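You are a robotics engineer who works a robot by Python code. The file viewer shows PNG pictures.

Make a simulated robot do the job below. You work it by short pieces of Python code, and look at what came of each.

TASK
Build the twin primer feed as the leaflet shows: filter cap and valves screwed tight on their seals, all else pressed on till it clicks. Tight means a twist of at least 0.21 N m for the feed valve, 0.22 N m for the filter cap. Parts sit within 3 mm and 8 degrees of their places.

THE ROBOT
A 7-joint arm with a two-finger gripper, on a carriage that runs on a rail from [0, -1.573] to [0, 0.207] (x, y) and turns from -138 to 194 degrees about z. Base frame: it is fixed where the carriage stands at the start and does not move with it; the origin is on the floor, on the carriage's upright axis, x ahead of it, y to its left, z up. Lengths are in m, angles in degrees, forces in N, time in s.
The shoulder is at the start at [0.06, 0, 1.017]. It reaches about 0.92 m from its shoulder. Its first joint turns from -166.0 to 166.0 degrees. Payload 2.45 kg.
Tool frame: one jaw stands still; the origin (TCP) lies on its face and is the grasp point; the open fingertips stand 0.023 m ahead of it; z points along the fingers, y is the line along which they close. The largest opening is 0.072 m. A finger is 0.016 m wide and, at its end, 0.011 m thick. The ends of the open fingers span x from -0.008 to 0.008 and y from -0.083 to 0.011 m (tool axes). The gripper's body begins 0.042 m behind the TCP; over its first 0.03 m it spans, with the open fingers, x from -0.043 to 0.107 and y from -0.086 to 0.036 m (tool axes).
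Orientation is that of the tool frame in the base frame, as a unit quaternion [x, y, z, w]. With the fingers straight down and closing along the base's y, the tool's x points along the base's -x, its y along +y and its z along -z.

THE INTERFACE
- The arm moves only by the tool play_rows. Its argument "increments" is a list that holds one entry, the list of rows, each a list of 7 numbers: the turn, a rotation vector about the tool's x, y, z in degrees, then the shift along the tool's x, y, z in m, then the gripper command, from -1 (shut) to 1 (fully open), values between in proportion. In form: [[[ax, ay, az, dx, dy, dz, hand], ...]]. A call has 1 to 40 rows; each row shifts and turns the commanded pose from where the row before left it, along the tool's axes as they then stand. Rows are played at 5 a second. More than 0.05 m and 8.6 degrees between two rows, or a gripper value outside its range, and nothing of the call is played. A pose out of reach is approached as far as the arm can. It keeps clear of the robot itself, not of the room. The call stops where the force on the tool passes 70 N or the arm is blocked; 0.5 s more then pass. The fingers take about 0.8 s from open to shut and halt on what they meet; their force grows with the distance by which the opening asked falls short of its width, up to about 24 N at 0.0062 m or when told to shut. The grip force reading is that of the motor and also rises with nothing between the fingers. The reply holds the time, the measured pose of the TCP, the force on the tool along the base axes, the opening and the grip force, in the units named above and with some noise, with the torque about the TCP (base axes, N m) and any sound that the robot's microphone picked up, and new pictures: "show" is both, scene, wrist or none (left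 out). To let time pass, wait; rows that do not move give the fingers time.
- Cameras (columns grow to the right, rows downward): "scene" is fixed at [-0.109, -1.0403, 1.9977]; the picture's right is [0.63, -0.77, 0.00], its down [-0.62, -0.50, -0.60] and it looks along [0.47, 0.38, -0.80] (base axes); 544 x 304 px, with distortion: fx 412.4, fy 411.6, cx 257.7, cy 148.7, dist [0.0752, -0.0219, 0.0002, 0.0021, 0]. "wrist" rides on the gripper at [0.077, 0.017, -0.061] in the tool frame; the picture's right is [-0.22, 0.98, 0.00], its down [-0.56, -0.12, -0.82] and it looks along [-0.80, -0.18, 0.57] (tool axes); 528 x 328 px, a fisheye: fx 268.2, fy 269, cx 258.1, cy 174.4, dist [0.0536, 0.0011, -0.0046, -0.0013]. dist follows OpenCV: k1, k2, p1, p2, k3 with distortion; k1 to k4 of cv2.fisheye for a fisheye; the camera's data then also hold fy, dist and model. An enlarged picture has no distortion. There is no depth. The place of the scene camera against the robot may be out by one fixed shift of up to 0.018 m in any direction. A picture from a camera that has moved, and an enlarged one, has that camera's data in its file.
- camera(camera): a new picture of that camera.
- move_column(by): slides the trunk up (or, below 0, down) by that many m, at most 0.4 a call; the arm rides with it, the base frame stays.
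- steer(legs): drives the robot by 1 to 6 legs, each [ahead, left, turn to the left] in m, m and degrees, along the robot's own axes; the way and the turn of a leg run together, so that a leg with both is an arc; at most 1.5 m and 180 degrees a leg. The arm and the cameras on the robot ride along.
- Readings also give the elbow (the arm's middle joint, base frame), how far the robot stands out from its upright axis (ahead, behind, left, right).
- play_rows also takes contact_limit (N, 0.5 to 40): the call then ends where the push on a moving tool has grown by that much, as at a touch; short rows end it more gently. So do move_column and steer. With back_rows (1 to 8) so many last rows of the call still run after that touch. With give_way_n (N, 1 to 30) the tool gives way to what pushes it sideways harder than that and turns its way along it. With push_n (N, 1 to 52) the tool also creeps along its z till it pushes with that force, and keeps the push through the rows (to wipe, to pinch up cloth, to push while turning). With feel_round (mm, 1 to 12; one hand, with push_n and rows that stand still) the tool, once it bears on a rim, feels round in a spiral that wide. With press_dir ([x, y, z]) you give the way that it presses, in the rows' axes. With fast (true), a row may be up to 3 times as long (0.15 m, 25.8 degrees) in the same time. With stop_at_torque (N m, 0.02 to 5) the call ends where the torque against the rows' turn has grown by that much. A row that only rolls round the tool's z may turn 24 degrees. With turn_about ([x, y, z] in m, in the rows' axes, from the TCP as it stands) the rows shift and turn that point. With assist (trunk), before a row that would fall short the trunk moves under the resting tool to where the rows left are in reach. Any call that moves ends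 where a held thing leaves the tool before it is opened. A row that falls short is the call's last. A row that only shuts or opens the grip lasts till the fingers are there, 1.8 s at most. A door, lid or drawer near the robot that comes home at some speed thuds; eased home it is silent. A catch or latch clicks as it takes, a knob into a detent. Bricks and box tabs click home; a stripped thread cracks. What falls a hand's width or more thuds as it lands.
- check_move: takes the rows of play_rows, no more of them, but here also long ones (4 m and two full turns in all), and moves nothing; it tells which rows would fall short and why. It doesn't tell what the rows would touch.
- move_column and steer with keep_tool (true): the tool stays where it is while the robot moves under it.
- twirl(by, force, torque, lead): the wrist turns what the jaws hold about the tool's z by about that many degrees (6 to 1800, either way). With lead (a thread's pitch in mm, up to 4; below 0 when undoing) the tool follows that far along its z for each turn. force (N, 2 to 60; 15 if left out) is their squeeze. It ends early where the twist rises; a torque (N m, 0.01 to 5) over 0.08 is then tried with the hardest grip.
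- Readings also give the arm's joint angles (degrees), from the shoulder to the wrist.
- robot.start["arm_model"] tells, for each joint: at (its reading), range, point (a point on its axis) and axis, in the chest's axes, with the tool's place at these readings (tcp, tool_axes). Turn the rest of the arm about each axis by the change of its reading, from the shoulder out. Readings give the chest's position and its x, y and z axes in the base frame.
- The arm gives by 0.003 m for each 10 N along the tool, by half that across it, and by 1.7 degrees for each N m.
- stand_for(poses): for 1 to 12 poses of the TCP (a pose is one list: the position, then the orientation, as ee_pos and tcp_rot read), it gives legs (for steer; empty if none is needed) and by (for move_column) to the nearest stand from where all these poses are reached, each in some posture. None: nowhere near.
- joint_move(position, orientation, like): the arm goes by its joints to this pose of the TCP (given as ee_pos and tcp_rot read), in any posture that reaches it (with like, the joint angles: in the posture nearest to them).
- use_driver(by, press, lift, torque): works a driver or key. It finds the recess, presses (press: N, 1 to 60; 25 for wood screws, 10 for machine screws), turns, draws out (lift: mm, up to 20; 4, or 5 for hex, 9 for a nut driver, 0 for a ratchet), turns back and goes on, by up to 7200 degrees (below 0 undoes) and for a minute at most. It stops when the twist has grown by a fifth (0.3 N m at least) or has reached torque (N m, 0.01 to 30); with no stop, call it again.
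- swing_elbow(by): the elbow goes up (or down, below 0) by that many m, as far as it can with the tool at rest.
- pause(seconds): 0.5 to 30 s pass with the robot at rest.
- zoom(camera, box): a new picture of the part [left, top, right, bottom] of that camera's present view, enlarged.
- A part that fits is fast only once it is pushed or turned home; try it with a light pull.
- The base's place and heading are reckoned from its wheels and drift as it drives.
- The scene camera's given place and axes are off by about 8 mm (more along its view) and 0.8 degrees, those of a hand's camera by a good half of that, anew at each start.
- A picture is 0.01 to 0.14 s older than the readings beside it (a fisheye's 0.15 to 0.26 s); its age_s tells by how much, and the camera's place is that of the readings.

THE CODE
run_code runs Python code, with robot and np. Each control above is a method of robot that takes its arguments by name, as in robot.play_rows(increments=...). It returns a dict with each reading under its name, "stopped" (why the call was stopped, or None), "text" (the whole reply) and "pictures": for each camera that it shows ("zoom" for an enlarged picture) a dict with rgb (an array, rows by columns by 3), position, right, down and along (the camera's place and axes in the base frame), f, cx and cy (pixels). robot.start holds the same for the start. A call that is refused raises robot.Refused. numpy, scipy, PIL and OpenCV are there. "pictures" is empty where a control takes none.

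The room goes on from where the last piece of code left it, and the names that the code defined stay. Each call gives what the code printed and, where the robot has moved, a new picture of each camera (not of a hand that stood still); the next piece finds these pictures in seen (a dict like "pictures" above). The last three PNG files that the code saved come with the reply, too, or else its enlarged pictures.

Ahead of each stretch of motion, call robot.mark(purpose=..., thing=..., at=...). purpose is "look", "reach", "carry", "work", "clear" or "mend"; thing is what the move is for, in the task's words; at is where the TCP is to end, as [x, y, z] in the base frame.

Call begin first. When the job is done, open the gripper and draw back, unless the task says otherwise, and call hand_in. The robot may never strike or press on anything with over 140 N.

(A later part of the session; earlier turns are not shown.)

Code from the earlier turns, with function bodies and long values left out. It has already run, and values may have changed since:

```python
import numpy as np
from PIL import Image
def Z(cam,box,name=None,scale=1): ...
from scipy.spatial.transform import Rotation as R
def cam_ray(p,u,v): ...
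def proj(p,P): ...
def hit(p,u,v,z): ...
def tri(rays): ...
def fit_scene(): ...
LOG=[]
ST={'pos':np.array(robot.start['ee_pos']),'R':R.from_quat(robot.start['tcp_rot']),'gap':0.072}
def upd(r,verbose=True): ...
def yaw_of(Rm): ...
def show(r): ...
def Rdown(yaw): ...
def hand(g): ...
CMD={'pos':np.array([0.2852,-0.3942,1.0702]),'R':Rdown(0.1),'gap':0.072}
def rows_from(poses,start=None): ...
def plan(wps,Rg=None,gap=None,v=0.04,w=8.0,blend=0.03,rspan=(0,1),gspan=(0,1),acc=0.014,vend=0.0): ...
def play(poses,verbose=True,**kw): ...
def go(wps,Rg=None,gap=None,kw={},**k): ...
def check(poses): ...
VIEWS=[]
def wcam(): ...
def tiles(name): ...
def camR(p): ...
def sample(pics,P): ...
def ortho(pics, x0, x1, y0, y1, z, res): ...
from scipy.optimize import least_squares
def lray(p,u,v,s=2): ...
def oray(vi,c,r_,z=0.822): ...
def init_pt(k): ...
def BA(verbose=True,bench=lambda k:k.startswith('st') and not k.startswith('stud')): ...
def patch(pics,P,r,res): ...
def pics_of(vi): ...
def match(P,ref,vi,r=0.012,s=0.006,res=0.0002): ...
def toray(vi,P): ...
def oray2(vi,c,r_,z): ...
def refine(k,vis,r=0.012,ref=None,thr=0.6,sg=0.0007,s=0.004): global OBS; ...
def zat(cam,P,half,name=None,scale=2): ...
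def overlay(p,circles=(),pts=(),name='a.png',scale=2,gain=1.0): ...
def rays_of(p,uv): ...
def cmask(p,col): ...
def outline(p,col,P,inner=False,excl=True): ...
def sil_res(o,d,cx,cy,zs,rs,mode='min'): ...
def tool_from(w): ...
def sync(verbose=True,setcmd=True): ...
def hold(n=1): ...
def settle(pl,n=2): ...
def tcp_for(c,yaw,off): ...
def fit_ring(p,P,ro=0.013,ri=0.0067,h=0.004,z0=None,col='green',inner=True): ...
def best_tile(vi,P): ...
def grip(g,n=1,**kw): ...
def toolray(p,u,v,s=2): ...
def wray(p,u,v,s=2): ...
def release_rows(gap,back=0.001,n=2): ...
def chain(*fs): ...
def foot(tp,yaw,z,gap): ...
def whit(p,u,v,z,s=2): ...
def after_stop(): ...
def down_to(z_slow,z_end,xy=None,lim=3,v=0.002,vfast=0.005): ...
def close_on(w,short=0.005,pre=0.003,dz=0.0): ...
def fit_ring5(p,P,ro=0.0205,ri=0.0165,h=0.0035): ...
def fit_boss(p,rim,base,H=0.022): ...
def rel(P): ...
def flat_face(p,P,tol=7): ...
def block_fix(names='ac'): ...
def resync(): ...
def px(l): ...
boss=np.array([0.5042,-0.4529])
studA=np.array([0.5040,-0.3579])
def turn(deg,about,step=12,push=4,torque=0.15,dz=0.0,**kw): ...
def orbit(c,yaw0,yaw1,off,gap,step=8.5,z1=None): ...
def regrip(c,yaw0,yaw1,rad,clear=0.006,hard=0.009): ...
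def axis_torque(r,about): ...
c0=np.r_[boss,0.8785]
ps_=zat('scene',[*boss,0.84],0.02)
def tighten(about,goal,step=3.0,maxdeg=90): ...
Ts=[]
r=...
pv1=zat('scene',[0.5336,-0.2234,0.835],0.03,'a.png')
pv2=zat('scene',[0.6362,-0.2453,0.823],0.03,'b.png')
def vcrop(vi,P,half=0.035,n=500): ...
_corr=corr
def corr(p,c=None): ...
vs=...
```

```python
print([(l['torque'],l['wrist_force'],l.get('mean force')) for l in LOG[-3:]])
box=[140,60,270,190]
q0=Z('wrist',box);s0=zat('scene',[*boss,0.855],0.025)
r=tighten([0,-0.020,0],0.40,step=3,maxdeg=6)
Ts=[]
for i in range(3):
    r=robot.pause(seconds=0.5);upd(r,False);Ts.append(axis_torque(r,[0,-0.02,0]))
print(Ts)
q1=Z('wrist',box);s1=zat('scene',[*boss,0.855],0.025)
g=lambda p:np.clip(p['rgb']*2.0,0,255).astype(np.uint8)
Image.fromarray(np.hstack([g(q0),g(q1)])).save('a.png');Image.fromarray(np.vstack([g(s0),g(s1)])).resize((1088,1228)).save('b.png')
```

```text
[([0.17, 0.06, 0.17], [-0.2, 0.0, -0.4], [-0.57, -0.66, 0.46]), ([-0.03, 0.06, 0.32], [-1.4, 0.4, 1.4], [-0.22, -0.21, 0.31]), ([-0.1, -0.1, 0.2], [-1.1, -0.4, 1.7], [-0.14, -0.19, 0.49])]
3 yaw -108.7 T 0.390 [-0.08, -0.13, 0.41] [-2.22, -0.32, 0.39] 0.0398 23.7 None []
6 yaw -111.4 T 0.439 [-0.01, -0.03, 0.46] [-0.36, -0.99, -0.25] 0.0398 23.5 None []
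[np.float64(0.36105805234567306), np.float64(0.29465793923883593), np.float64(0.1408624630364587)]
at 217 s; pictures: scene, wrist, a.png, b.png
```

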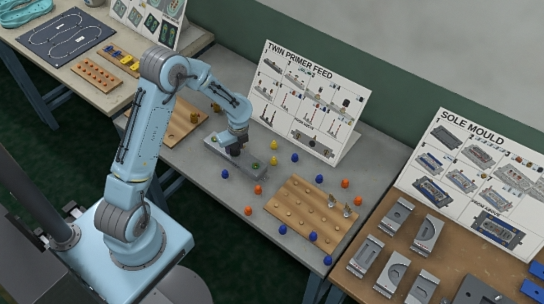

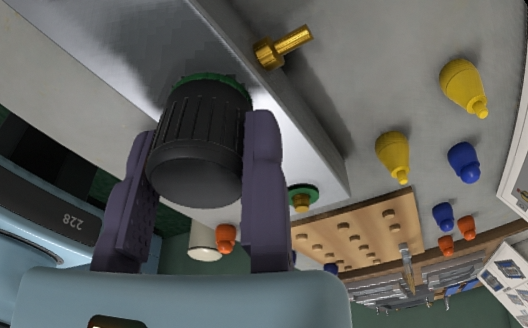

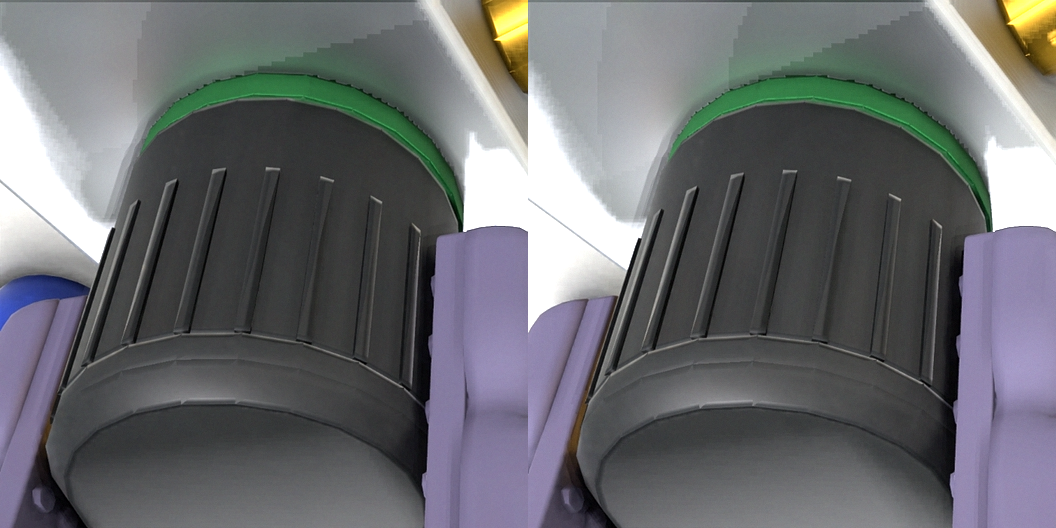

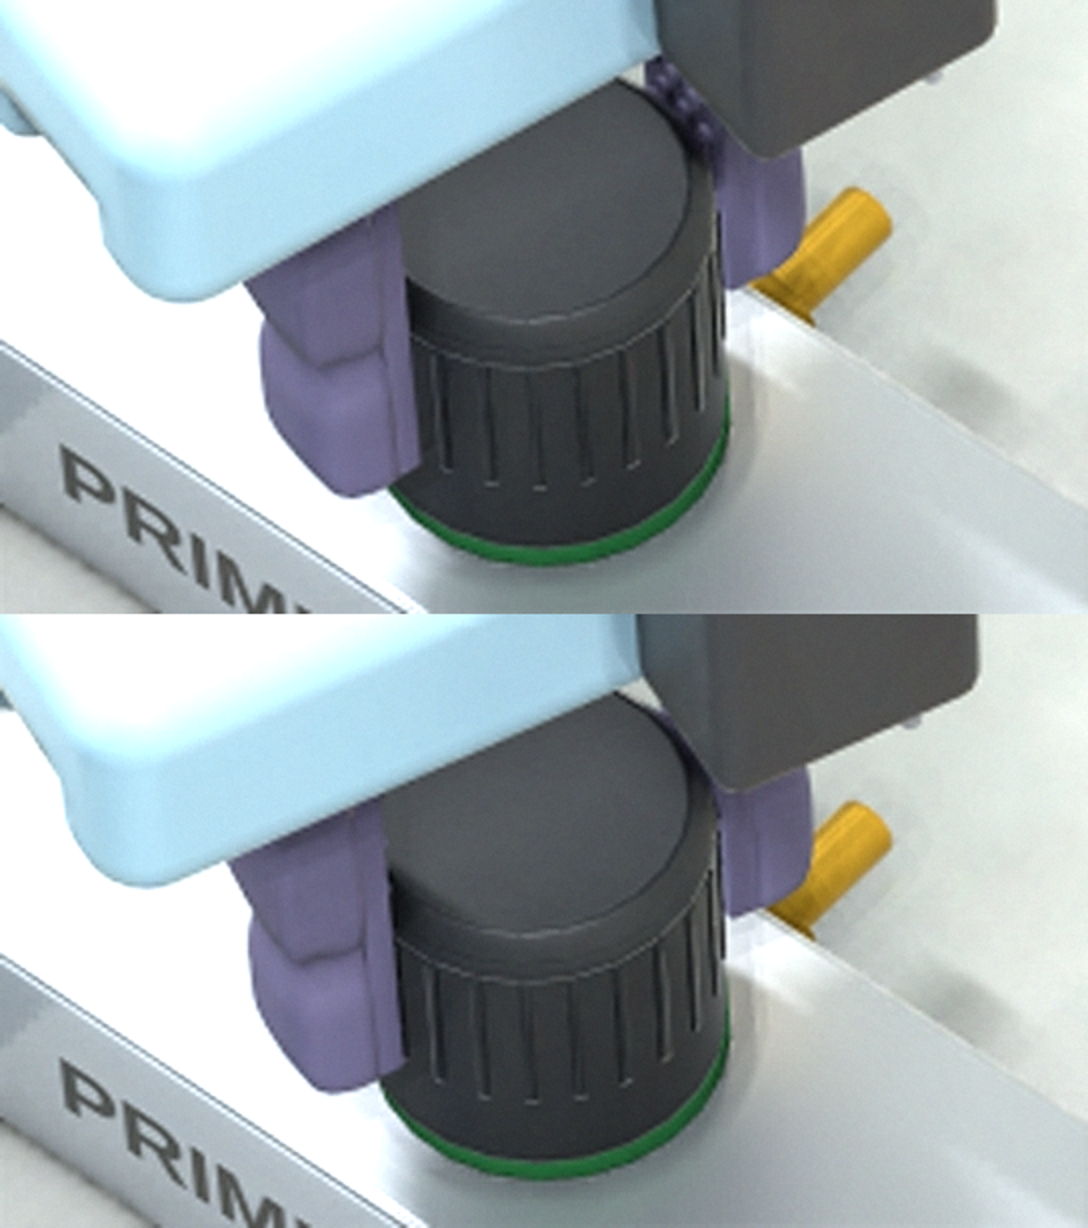

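```python
def hexfit(P,z,obs):
    Q=np.array([whit(p,u,v,z,s) for p,u,v,s in obs])
    def f(x):
        a=np.arctan2(Q[:,1]-x[1],Q[:,0]-x[0]);k=np.round((a-x[3])/(np.pi/3));t=x[3]+k*np.pi/3
        return np.r_[x[0]+x[2]*np.cos(t)-Q[:,0],x[1]+x[2]*np.sin(t)-Q[:,1]]
    s=min((least_squares(f,[*P,0.0155,a0],x_scale=[.001,.001,.001,.05]) for a0 in (0,0.35,0.7)),key=lambda s:s.cost)
    print('centre',s.x[:2],'Rc %.4f'%s.x[2],'corner angle %.1f'%(np.degrees(s.x[3])%60),'res %.4f'%np.std(s.fun));return s.x
hexfit([0.5336,-0.2234],0.812,[(vs[2],152,415,1),(vs[2],247,441,1),(vs[2],336,408,1)])
hexfit([0.5336,-0.2234],0.812,[(vs[3],147,425,1),(vs[3],245,445,1),(vs[3],339,423,1)])
hexfit([0.5336,-0.2234],0.812,[(pv1,449,474,2),(pv1,548,526,2),(pv1,667,482,2)])
hexfit([0.6362,-0.2453],0.800,[(vs[0],179,411,1),(vs[0],282,428,1),(vs[0],349,368,1)])
hexfit([0.6362,-0.2453],0.800,[(vs[1],137,404,1),(vs[1],202,442,1),(vs[1],310,433,1),(vs[1],345,388,1)])
hexfit([0.6362,-0.2453],0.800,[(pv2,470,503,2),(pv2,589,522,2),(pv2,676,455,2)])
print('v1 top',tri([wray(vs[2],240,105,1),wray(vs[3],242,98,1),wray(pv1,521,188)]),'handle top',tri([wray(vs[2],358,159,1),wray(vs[3],365,173,1),wray(pv1,693,203)]))
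print('v2 top',tri([wray(vs[0],249,126,1),wray(vs[1],240,103,1)]),'handle top',tri([wray(vs[0],106,178,1),wray(vs[1],94,203,1),wray(pv2,385,240)]))
# side profile of the valve
o=vs[3]['position'];c1=np.array([0.5336,-0.2234]);D=np.linalg.norm(c1-o[:2])
for nm,(u,v) in dict(ballL=(174,138),ballR=(309,138),shL=(152,183),barL=(143,215),barR=(342,215),barL2=(144,310),hexT=(146,340),hexB=(147,425)).items():
    _,d=wray(vs[3],u,v,1);t=((c1-o[:2])@d[:2])/(d[:2]@d[:2]);P=o+d*t;print(nm,'r %.4f'%np.linalg.norm(P[:2]-c1),'h %.4f'%(P[2]-0.812))
```

```text
centre [ 0.5338 -0.2218] Rc 0.0152 corner angle 36.4 res 0.0002
centre [ 0.5328 -0.2227] Rc 0.0154 corner angle 37.3 res 0.0001
centre [ 0.5334 -0.2232] Rc 0.0155 corner angle 35.6 res 0.0000
centre [ 0.6369 -0.2448] Rc 0.0155 corner angle 56.7 res 0.0001
centre [ 0.6359 -0.2442] Rc 0.0151 corner angle 56.6 res 0.0002
centre [ 0.6357 -0.2457] Rc 0.0154 corner angle 56.1 res 0.0001
v1 top (array([ 0.5334, -0.2225,  0.8565]), [np.float64(0.0006045810182552824), np.float64(0.0002150364532971688), np.float64(0.0007175953686742311)]) handle top (array([ 0.552 , -0.2309,  0.8433]), [np.float64(0.00066628474844356), np.float64(0.0002293921832219571), np.float64(0.0008088426874457451)])
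v2 top (array([ 0.6376, -0.2438,  0.8439]), [np.float64(0.00036132143505058297), np.float64(0.0003613214350505073)]) handle top (array([ 0.6282, -0.226 ,  0.8305]), [np.float64(0.0004766788773594868), np.float64(0.0007334879433276968), np.float64(0.0010671865962147962)])
ballL r 0.0104 h 0.0391
ballR r 0.0082 h 0.0390
shL r 0.0135 h 0.0328
barL r 0.0148 h 0.0283
barR r 0.0129 h 0.0282
barL2 r 0.0149 h 0.0144
hexT r 0.0147 h 0.0099
hexB r 0.0148 h -0.0030
at 217 s; pictures: none, as the robot has not moved
```

```python
robot.mark(purpose='clear',thing='filter cap',at=[*CMD['pos'][:2],0.92])
CMD['gap']=0.0398
r=play(release_rows(0.050,back=0.003),verbose=False)
v1=np.array([0.5335,-0.2226]);Y1=-23.6
t6=tcp_for([*v1,0.893],Y1,0.0138+0.002)
robot.mark(purpose='reach',thing='feed valve',at=[*t6[:2],0.8387])
pl=settle(plan([CMD['pos']+[0,0,0.06],[t6[0],t6[1],0.935],t6],Rdown(Y1),0.038,rspan=(0.14,0.9),gspan=(0.25,0.8),v=0.035),3)
r=play(pl);sync(setcmd=False)
v=tiles('over_v1')
pw=zat('wrist',[*v1,0.835],0.035)
def valve_model(c,z0,ang):
    circ=[(c[0],c[1],z0+0.0445,0.006),(c[0],c[1],z0+0.033,0.0123)]
    pts=[[c[0]+0.0155*np.cos(t),c[1]+0.0155*np.sin(t),z0+h] for t in np.radians(ang+60*np.arange(6)) for h in (0,0.011)]
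    return circ,pts
b=rel([*v1,0.812]);overlay(pw,*valve_model(b,b[2],Y1),name='a.png')
ps_=zat('scene',[*boss,0.855],0.03,'b.png')
```

```text
t222.5 [ 0.5436 -0.2071  0.8932] yaw -24.7 tilt(0.14,0.09) F [0.5, 0.5, -0.4] T [0.03, -0.02, 0.0] gap 0.038 gf 0.1 J [-26.0, 41.9, 0.9, 97.3, -13.1, 47.2, 39.8] | stop: None ['mean force: [-0.01, 0.12, 0.14]', "joints allow a turn about the tool's z of: [240.0, -240.0]"]
tool [ 0.5441 -0.2079  0.8934] minus cmd mm [4.26 0.2  0.44] rot err [ 0.05 -0.16 -1.11] yaw -24.71
at 223 s; pictures: scene, wrist, a.png, b.png
```

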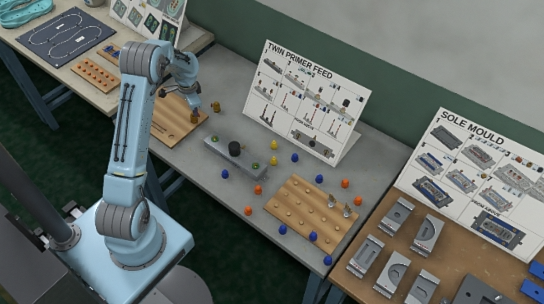

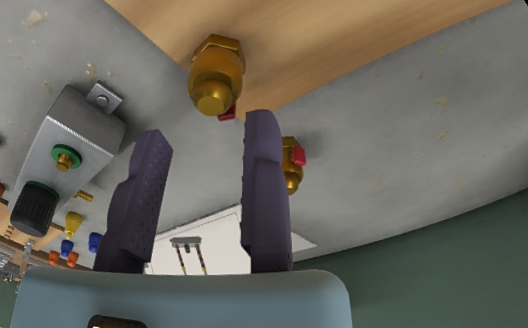

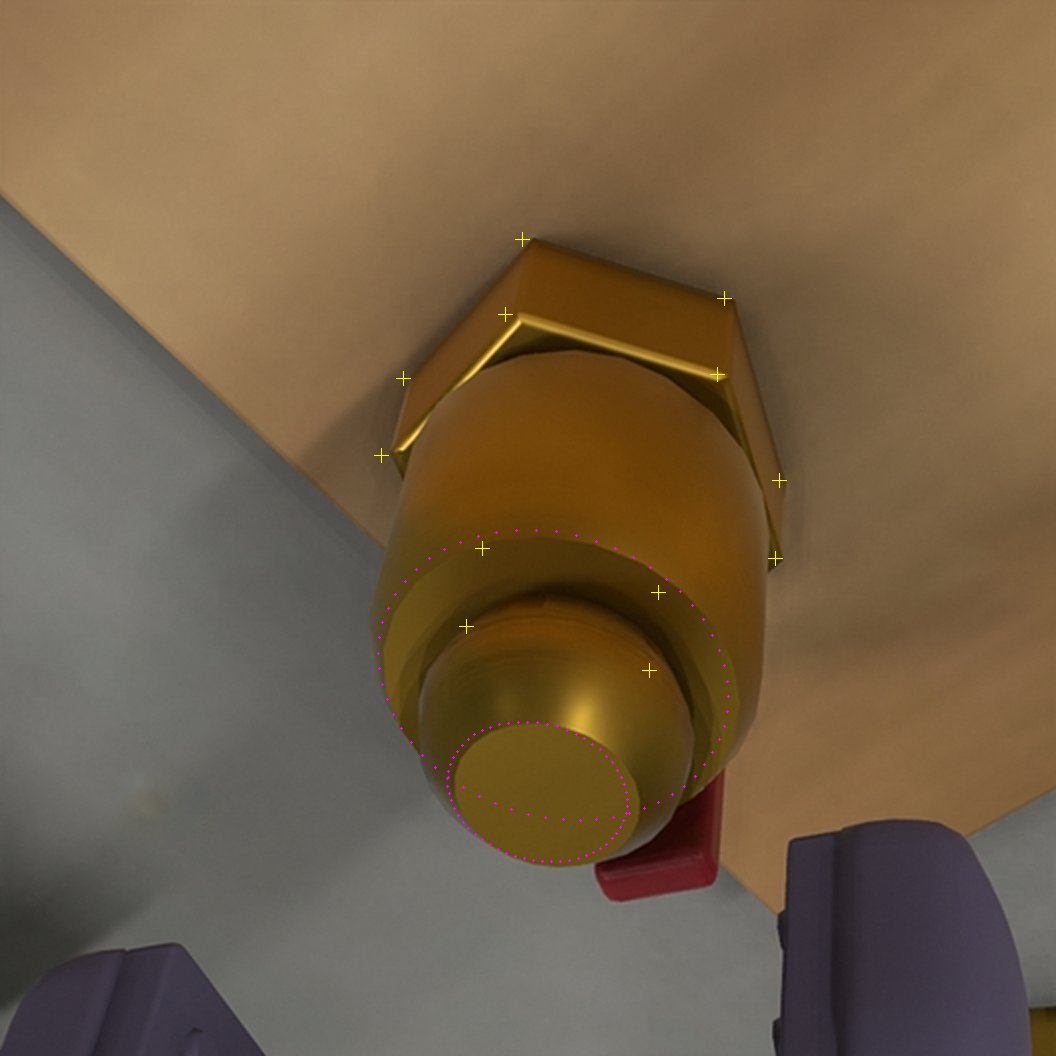

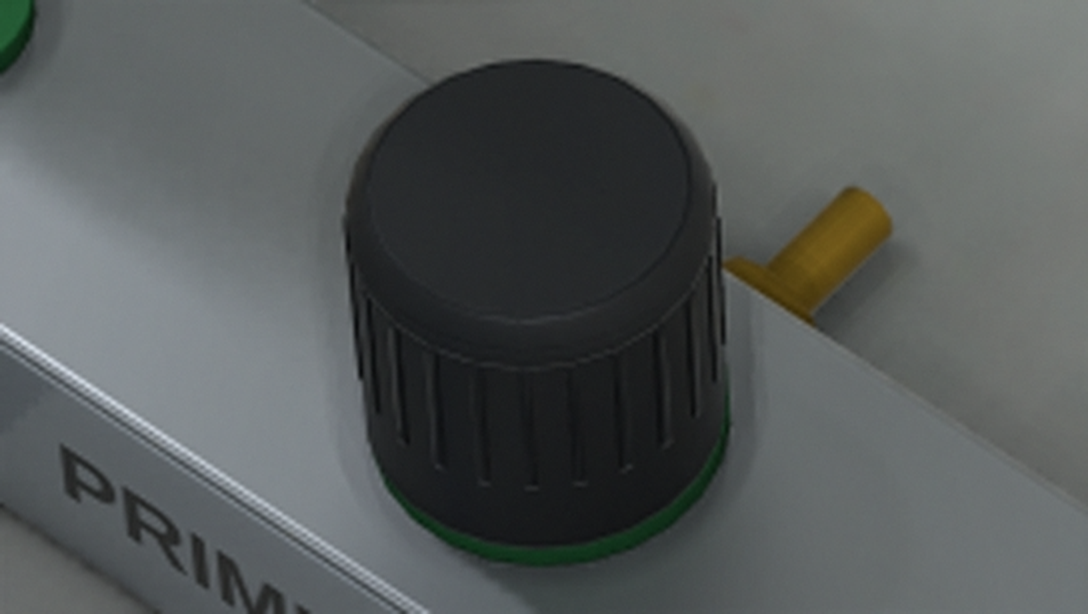

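```python
resync();v1=np.array([0.5338,-0.2220])
t6=tcp_for([*v1,0.839],Y1,0.0138+0.0015)
r=go([[*t6[:2],0.882],t6],Rdown(Y1),v=0.012,acc=0.005,rspan=(0,0.3))
sync(setcmd=False)
r=close_on(0.0275,short=0.010);r=robot.pause(seconds=0.5);upd(r);sync(setcmd=False)
pw=zat('wrist',[*v1,0.835],0.035)
inh=np.array([0,-(r['finger_gap']/2+0.0004),0.839-0.812]);c=ST['tp']+ST['tR'].apply(inh)
overlay(pw,*valve_model(c,c[2],yaw_of(ST['tR'])),name='a.png');print(inh)
```

```text
t224.2 [ 0.5386 -0.2083  0.8397] yaw -23.5 tilt(-0.22,0.05) F [-1.0, 0.1, 1.3] T [0.0, 0.01, 0.03] gap 0.038 gf 0.1 J [-26.1, 47.1, 1.0, 98.6, -11.5, 40.0, 41.1] | stop: None ["joints allow a turn about the tool's z of: [240.0, -250.0]"]
tool [ 0.54   -0.2079  0.8398] minus cmd mm [0.12 0.09 0.8 ] rot err [-0.06  0.14  0.1 ] yaw -23.50
t225.4 [ 0.5385 -0.2087  0.8398] yaw -23.5 tilt(-0.22,0.05) F [0.4, 0.4, -1.2] T [-0.01, -0.02, 0.0] gap 0.0302 gf 23.1 J [-26.1, 47.1, 1.0, 98.6, -11.5, 40.0, 41.1] | stop: None ['mean force: [-0.11, -0.21, 0.02]', "joints allow a turn about the tool's z of: [240.0, -250.0]"]
t225.9 [ 0.5385 -0.2086  0.8398] yaw -23.5 tilt(-0.22,0.05) F [-0.2, -0.8, -0.5] T [0.01, 0.0, 0.01] gap 0.0302 gf 21.9 J [-26.1, 47.1, 1.0, 98.6, -11.5, 40.0, 41.1] | stop: None ['mean force: [-0.38, -0.28, -0.4]']
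tool [ 0.54   -0.2082  0.8398] minus cmd mm [ 0.03 -0.21  0.8 ] rot err [-0.05  0.13  0.09] yaw -23.51
[ 0.     -0.0155  0.027 ]
at 226 s; pictures: scene, wrist, a.png
```

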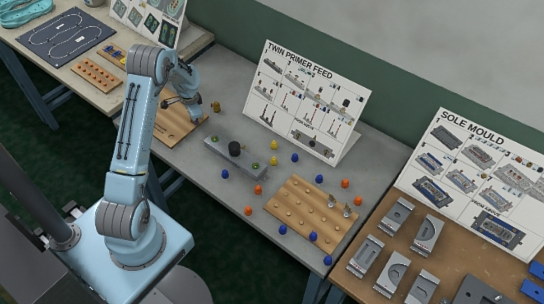

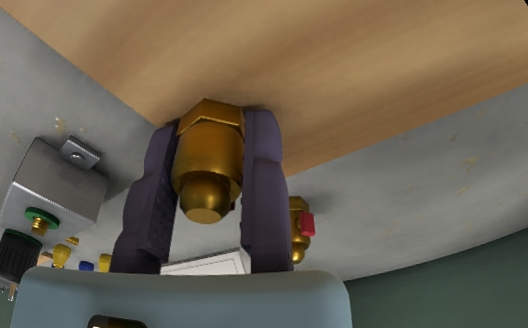

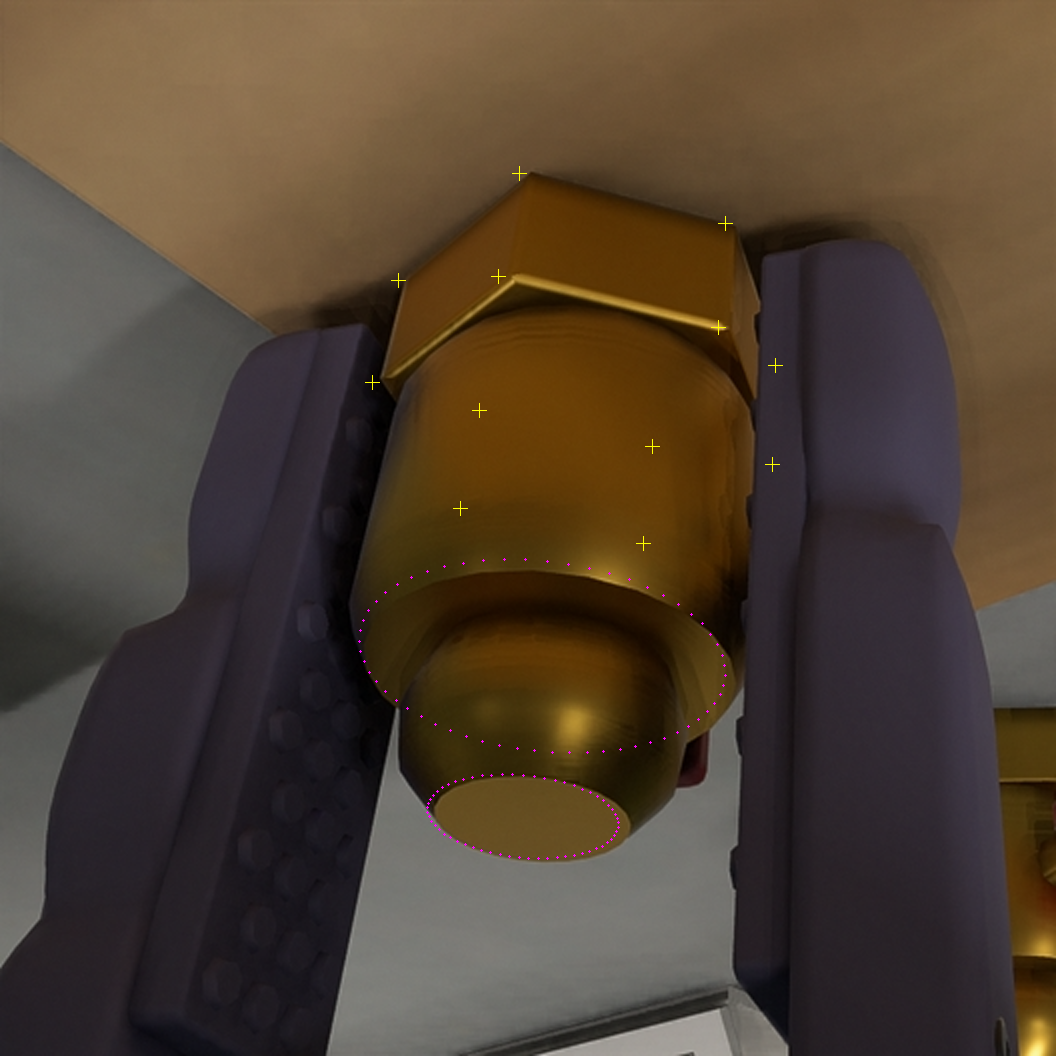

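```python
inh=np.array([-0.0001,-0.0148,0.0273]);YW=180
tgt=np.array([*studA,0.858])-Rdown(YW).apply(inh)
robot.mark(purpose='carry',thing='feed valve',at=[*tgt[:2],0.872])
def turning_carry(c_wps,yaw0,yaw1,inh,v=0.03,w=8.4,rspan=(0,1),gap=None,blend=0.03,acc=0.012):
    """the held part's own point follows the way points while the hand turns by any angle"""
    save=dict(CMD);CMD['pos']=save['pos']+save['R'].apply(inh);CMD['R']=Rdown(0);CMD['gap']=0.0
    vv=v
    while True:
        pl=plan(c_wps,Rdown(0),1.0,v=vv,blend=blend,acc=min(acc,vv/2));u=np.array([p[2] for p in pl])
        ur=np.clip((u-rspan[0])/(rspan[1]-rspan[0]),0,1)
        if np.diff(np.r_[0,ur]).max()*abs(yaw1-yaw0)<=w: break
        vv*=0.95
    CMD.update(save);e=(save['R']*Rdown(yaw0).inv()).as_rotvec();g1=save['gap'] if gap is None else gap
    out=[]
    for (p,_,_),a in zip(pl,ur):
        Rm=R.from_rotvec(e*(1-a))*Rdown(yaw0+(yaw1-yaw0)*a);out.append((p-Rm.apply(inh),Rm,save['gap']+(g1-save['gap'])*a))
    return out
pl=settle(turning_carry([[*v1,0.885],[*studA,0.885],[*studA,0.858]],Y1,YW,inh,rspan=(0.03,0.95)),3)
print(len(pl),check(pl))
r=play(pl);sync(setcmd=False)
pw=zat('wrist',[*studA,0.856],0.035)
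c=ST['tp']+ST['tR'].apply(inh);b=rel([*studA,0.836]);print(c,b)
ci,pt=valve_model(c,c[2],yaw_of(ST['tR']))
overlay(pw,ci+[(*b[:2],b[2]+0.013,0.005),(*b[:2],b[2]+0.004,0.006)],pt,name='a.png')
ps_=zat('scene',[*studA,0.86],0.03);c2=(ST['tp']+ST['pos'])/2+ST['tR'].apply(inh);print(c2)
ci,pt=valve_model(c2,c2[2],yaw_of(ST['tR']))
overlay(ps_,ci+[(*studA,0.849,0.005),(*studA,0.84,0.006)],pt,name='b.png')
```

```text
31 every row is in reach
t232.2 [ 0.5038 -0.3734  0.8856] yaw -179.8 tilt(0.00,0.00) F [0.4, -0.3, -0.5] T [-0.01, 0.01, -0.01] gap 0.0302 gf 22.3 J [23.7, 43.8, 46.4, 116.7, -61.8, 48.2, -138.1] | stop: None ['mean force: [0.42, 0.05, -1.32]', "joints allow a turn about the tool's z of: [360.0, -40.0]"]
tool [ 0.506  -0.3738  0.8851] minus cmd mm [ 1.86 -1.05 -0.21] rot err [0.11 0.12 0.05] yaw -179.95
[ 0.5058 -0.3589  0.8578] [ 0.5051 -0.3581  0.8357]
[ 0.5047 -0.3587  0.8581]
at 232 s; pictures: scene, wrist, a.png, b.png
```

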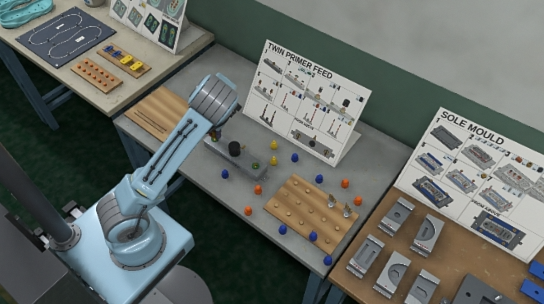

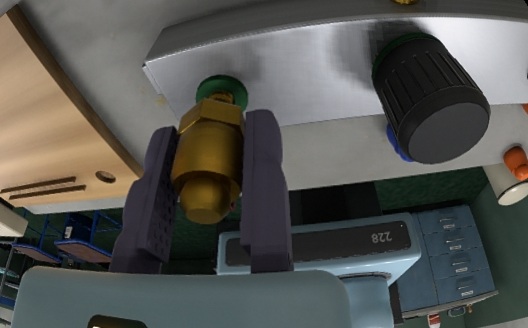

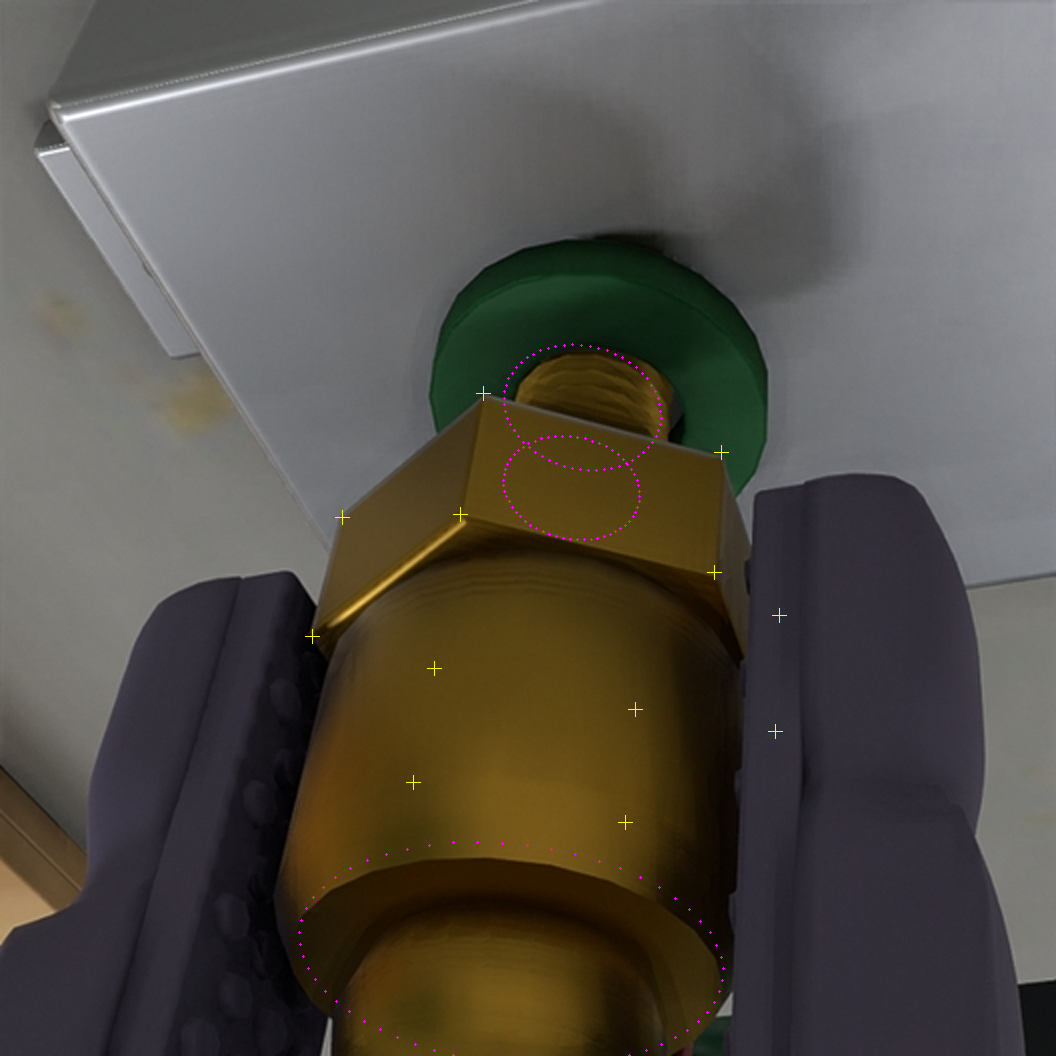

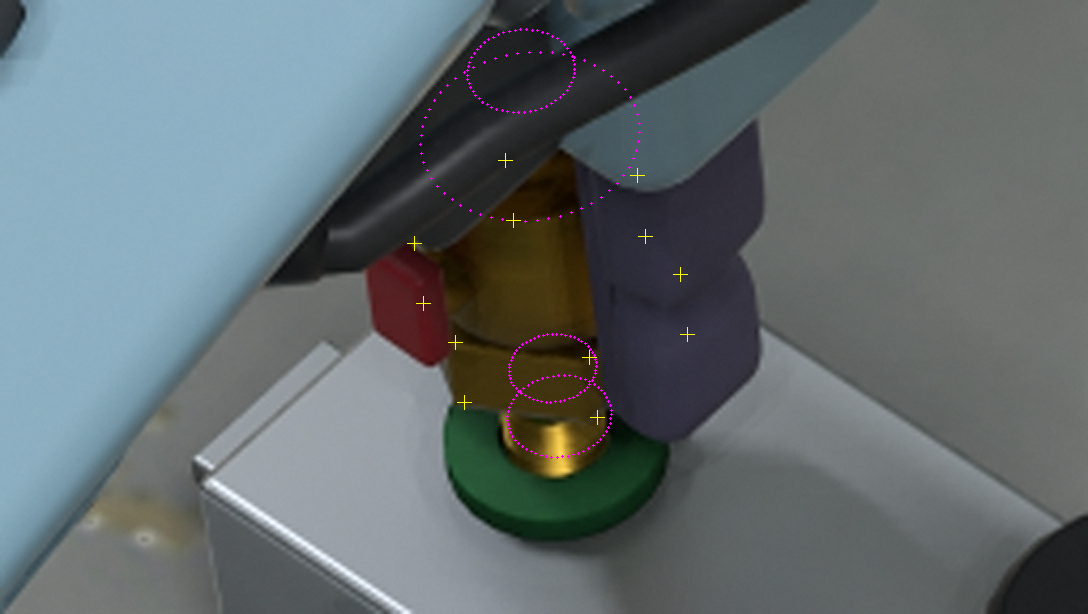

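```python
r=down_to(0.879,0.864,CMD['pos'][:2]+[-0.0009,0.0001],lim=4,v=0.002)
r=robot.pause(seconds=0.5);upd(r);sync(setcmd=False)
print('valve bottom',(ST['tp']+ST['pos'])/2+ST['tR'].apply(inh))
pw=zat('wrist',[*studA,0.85],0.035,'a.png');ps_=zat('scene',[*studA,0.85],0.02,'b.png')
```

```text
t234.1 [ 0.5041 -0.373   0.8727] yaw -179.8 tilt(0.00,0.00) F [-0.9, -0.9, 0.3] T [-0.01, 0.01, 0.02] gap 0.0302 gf 22.7 J [22.8, 44.9, 45.1, 117.0, -63.1, 46.5, -136.2] | stop: stopped in row 7: the force on the tool changed by as much as was asked; the commanded pose now lies on the row's line, as far along as the tool got ["joints allow a turn about the tool's z of: [360.0, -40.0]", "stopped in row 7: the force on the tool changed by as much as was asked; the commanded pose now lies on the row's line, as far along as the tool got"]
t234.6 [ 0.5041 -0.373   0.8727] yaw -179.8 tilt(0.00,0.00) F [0.4, -0.7, -0.3] T [0.0, 0.0, -0.03] gap 0.0302 gf 22.6 J [22.8, 44.9, 45.1, 117.0, -63.1, 46.5, -136.2] | stop: None ['mean force: [-0.5, 0.32, 0.08]']
tool [ 0.5037 -0.3739  0.8729] minus cmd mm [ 0.49 -1.28  0.08] rot err [0.14 0.17 0.09] yaw -179.91
valve bottom [ 0.5037 -0.3586  0.8455]
at 235 s; pictures: scene, wrist, a.png, b.png
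```

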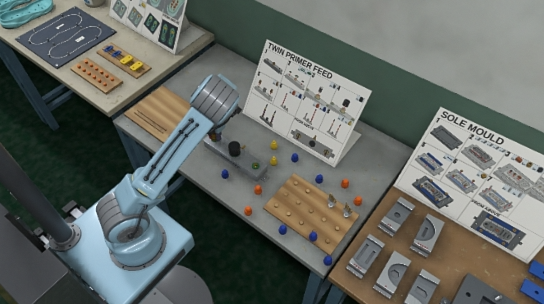

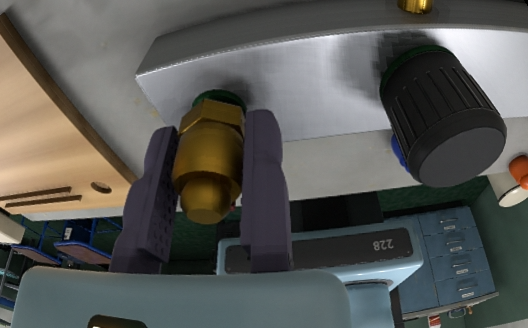

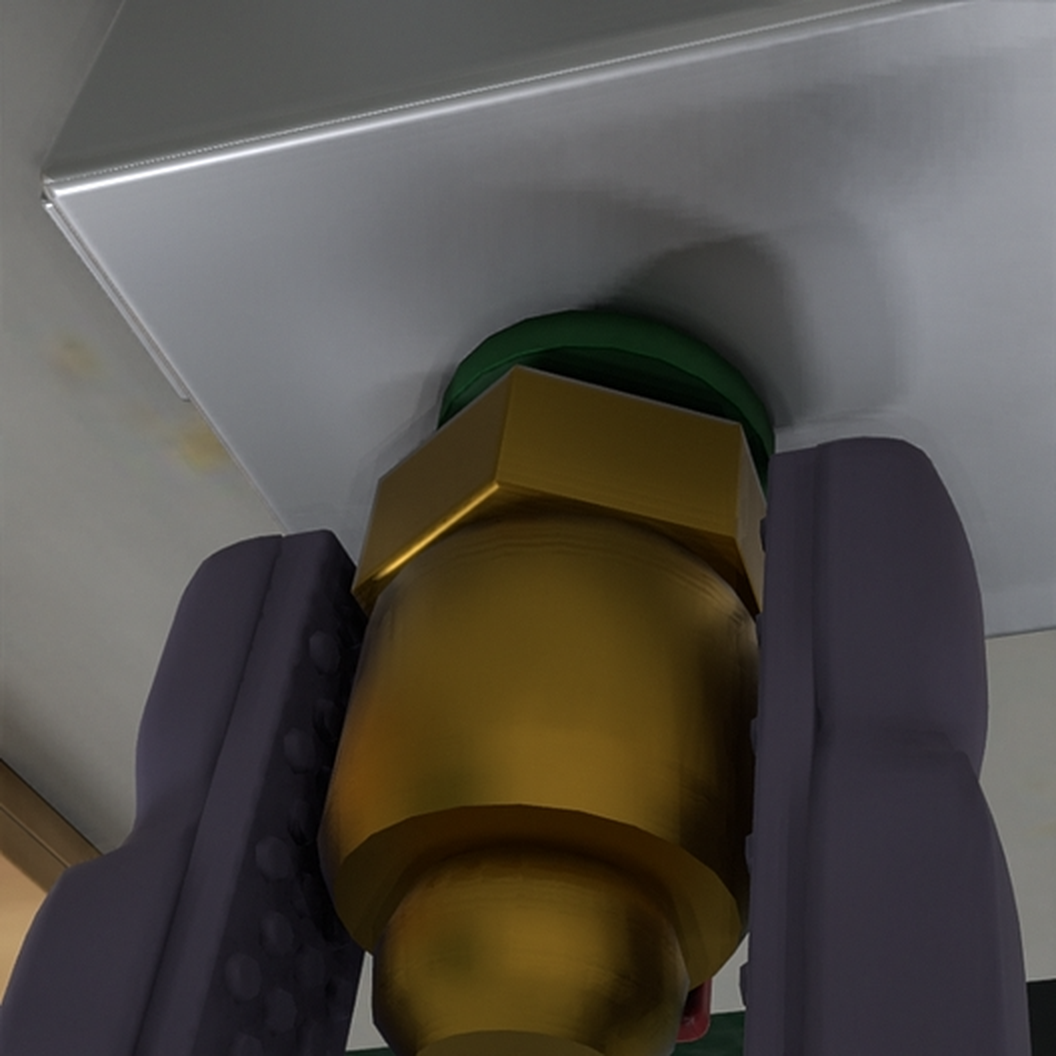

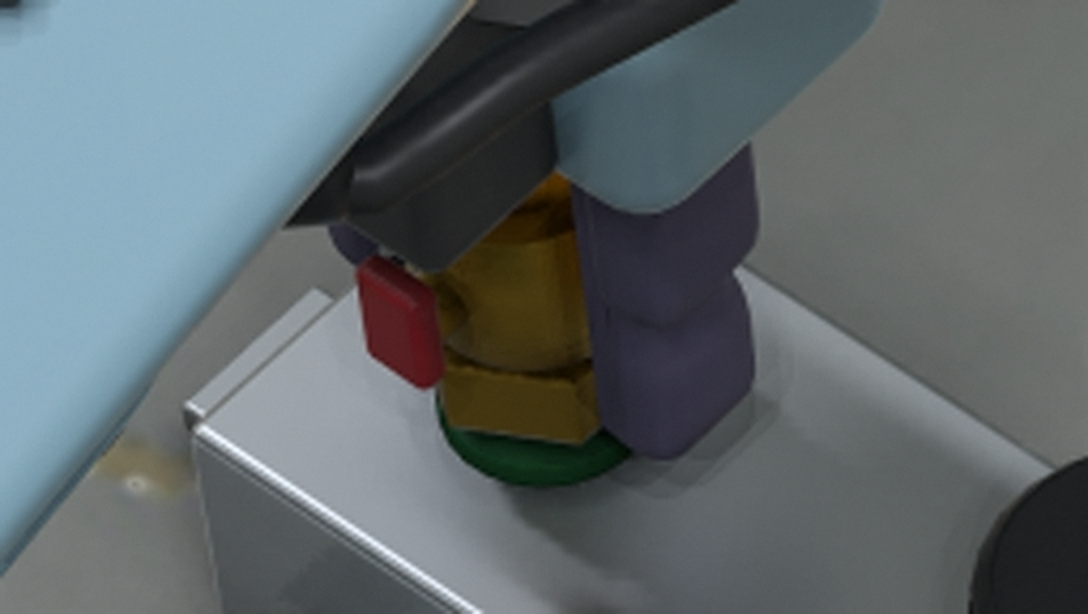

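```python
robot.mark(purpose='work',thing='feed valve',at=[*studA,0.867])
AB=[0.0,-0.0148,0.0]
def stroke(deg,about,torque=0.16,push=3):
    n=int(np.ceil(deg/340));r=None
    for i in range(n):
        r=turn(deg/n,about,step=8.5,push=push,torque=torque)
        if r['stopped']: break
    return r
r=stroke(360,AB)
r=robot.pause(seconds=0.5);upd(r);resync()
print('valve bottom',CMD['pos']+CMD['R'].apply(inh))
pw=zat('wrist',[*studA,0.85],0.035,'a.png');ps_=zat('scene',[*studA,0.85],0.02,'b.png')
```

```text
t239.4 [ 0.5008 -0.3436  0.8731] yaw -0.0 tilt(-0.34,0.11) F [-3.6, 2.7, -0.2] T [0.0, 0.04, -0.04] gap 0.0302 gf 22.9 J [-9.5, 36.6, 5.5, 115.9, -14.8, 32.6, 11.5] | stop: None ["joints allow a turn about the tool's z of: [290.0, -220.0]"]
t244.4 [ 0.5033 -0.3743  0.8716] yaw -179.8 tilt(-0.11,0.11) F [-0.5, -1.2, 0.0] T [0.14, -0.02, 0.04] gap 0.0302 gf 22.6 J [-41.7, 44.6, -43.6, 117.0, 38.3, 45.8, 132.3] | stop: None ["joints allow a turn about the tool's z of: [120.0, -360.0]"]
t244.9 [ 0.5033 -0.3743  0.8716] yaw -179.8 tilt(-0.00,0.11) F [0.4, 0.0, 2.4] T [0.02, 0.0, 0.04] gap 0.0302 gf 22.9 J [-41.7, 44.6, -43.6, 117.1, 38.5, 45.6, 132.3] | stop: None ['mean force: [0.12, -0.18, 1.49]']
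valve bottom [ 0.5034 -0.3587  0.8446]
at 245 s; pictures: scene, wrist, a.png, b.png
```

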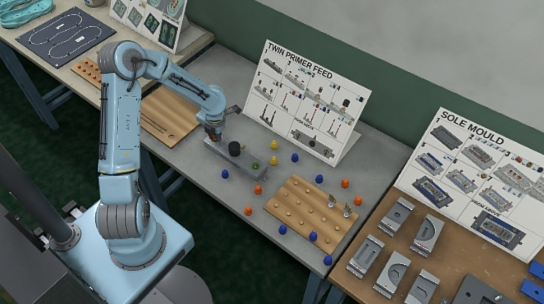

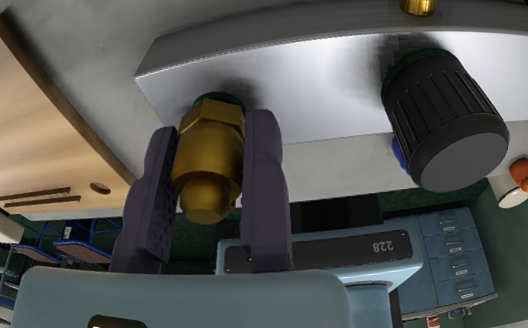

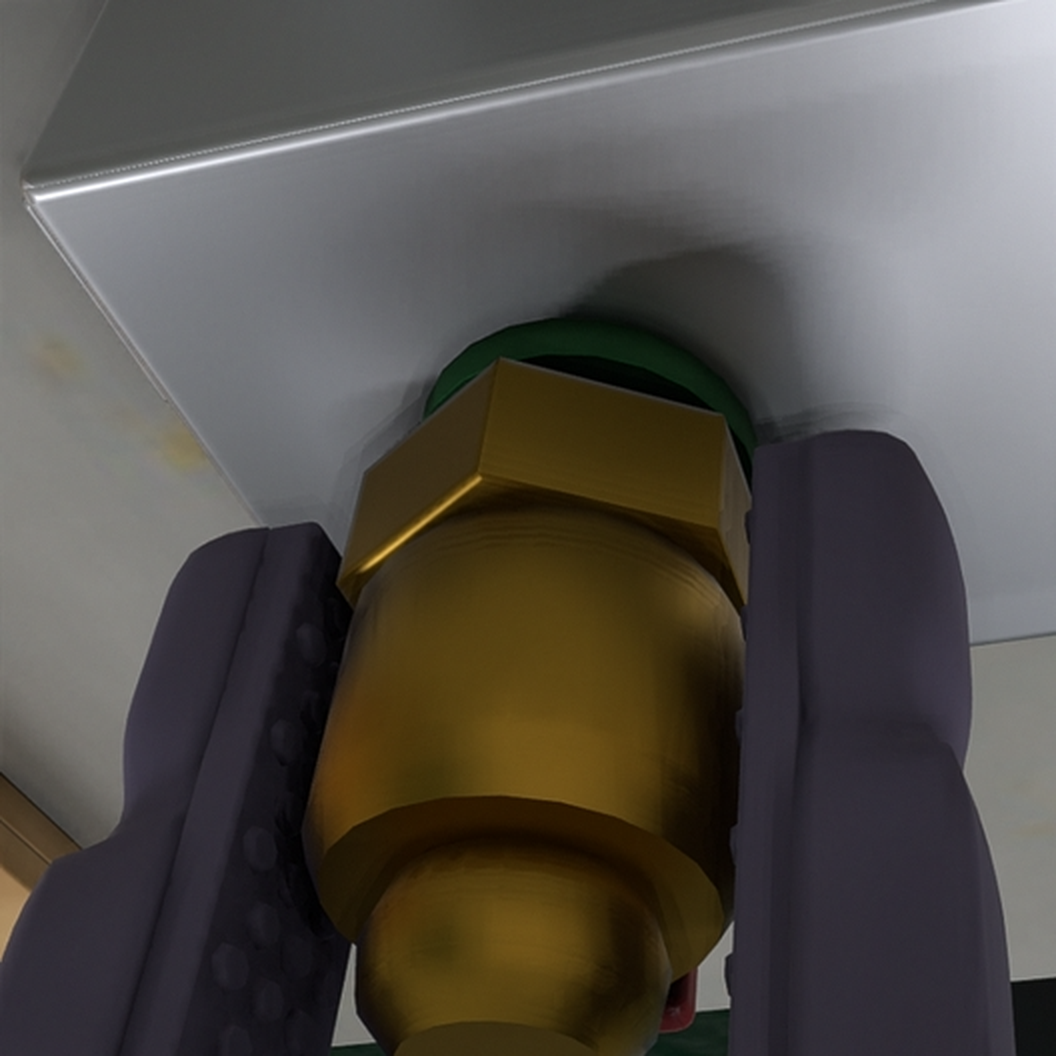

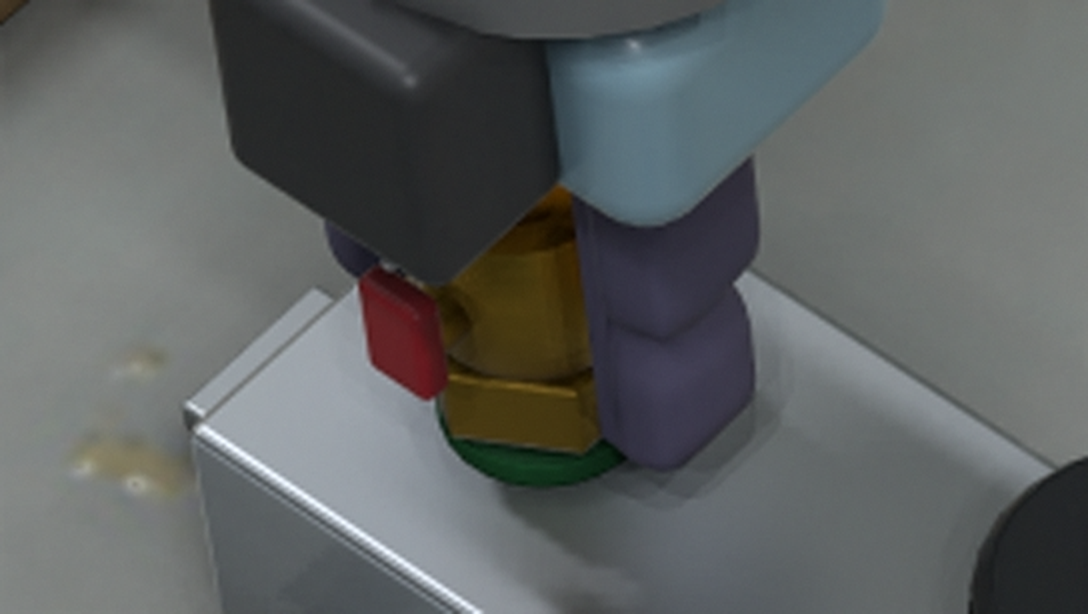

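```python
studA=np.array([0.5037,-0.3584])
r=regrip(np.r_[studA,0.8712],180,540,0.0150,clear=0.013,hard=0.012)
r=stroke(360,AB)
r=robot.pause(seconds=0.5);upd(r);resync()
print('valve bottom',CMD['pos']+CMD['R'].apply(inh))
pw=zat('wrist',[*studA,0.85],0.035,'a.png');ps_=zat('scene',[*studA,0.85],0.02,'b.png')
```

```text
t256.6 [ 0.5035 -0.3723  0.8693] yaw -179.9 tilt(0.11,-0.23) F [0.2, 0.7, -0.9] T [-0.02, 0.03, -0.01] gap 0.0302 gf 24.0 J [21.6, 44.5, 43.3, 117.2, -62.3, 45.2, -136.1] | stop: None ['mean force: [0.0, 0.16, -0.21]', "joints allow a turn about the tool's z of: [360.0, -40.0]"]
t261.4 [ 0.5033 -0.3426  0.8684] yaw 0.2 tilt(-0.23,-0.00) F [-3.4, 2.2, 2.2] T [-0.01, 0.04, -0.01] gap 0.0302 gf 23.6 J [-10.8, 36.8, 3.8, 116.0, -12.9, 31.9, 10.0] | stop: None ["joints allow a turn about the tool's z of: [290.0, -220.0]"]
t266.3 [ 0.5029 -0.3749  0.8678] yaw 179.9 tilt(0.00,0.11) F [-1.6, 0.8, 2.7] T [-0.01, 0.1, 0.04] gap 0.0302 gf 23.3 J [-42.7, 45.6, -45.1, 117.2, 40.3, 46.4, 130.8] | stop: None ["joints allow a turn about the tool's z of: [120.0, -360.0]"]
t266.8 [ 0.5029 -0.3749  0.8678] yaw 179.9 tilt(0.00,0.11) F [-1.7, 0.2, 2.9] T [-0.01, 0.09, 0.0] gap 0.0302 gf 24.0 J [-42.7, 45.6, -45.1, 117.2, 40.3, 46.4, 130.9] | stop: None ['mean force: [-1.96, 0.76, 2.45]']
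valve bottom [ 0.5031 -0.3593  0.8402]
at 267 s; pictures: scene, wrist, a.png, b.png
```

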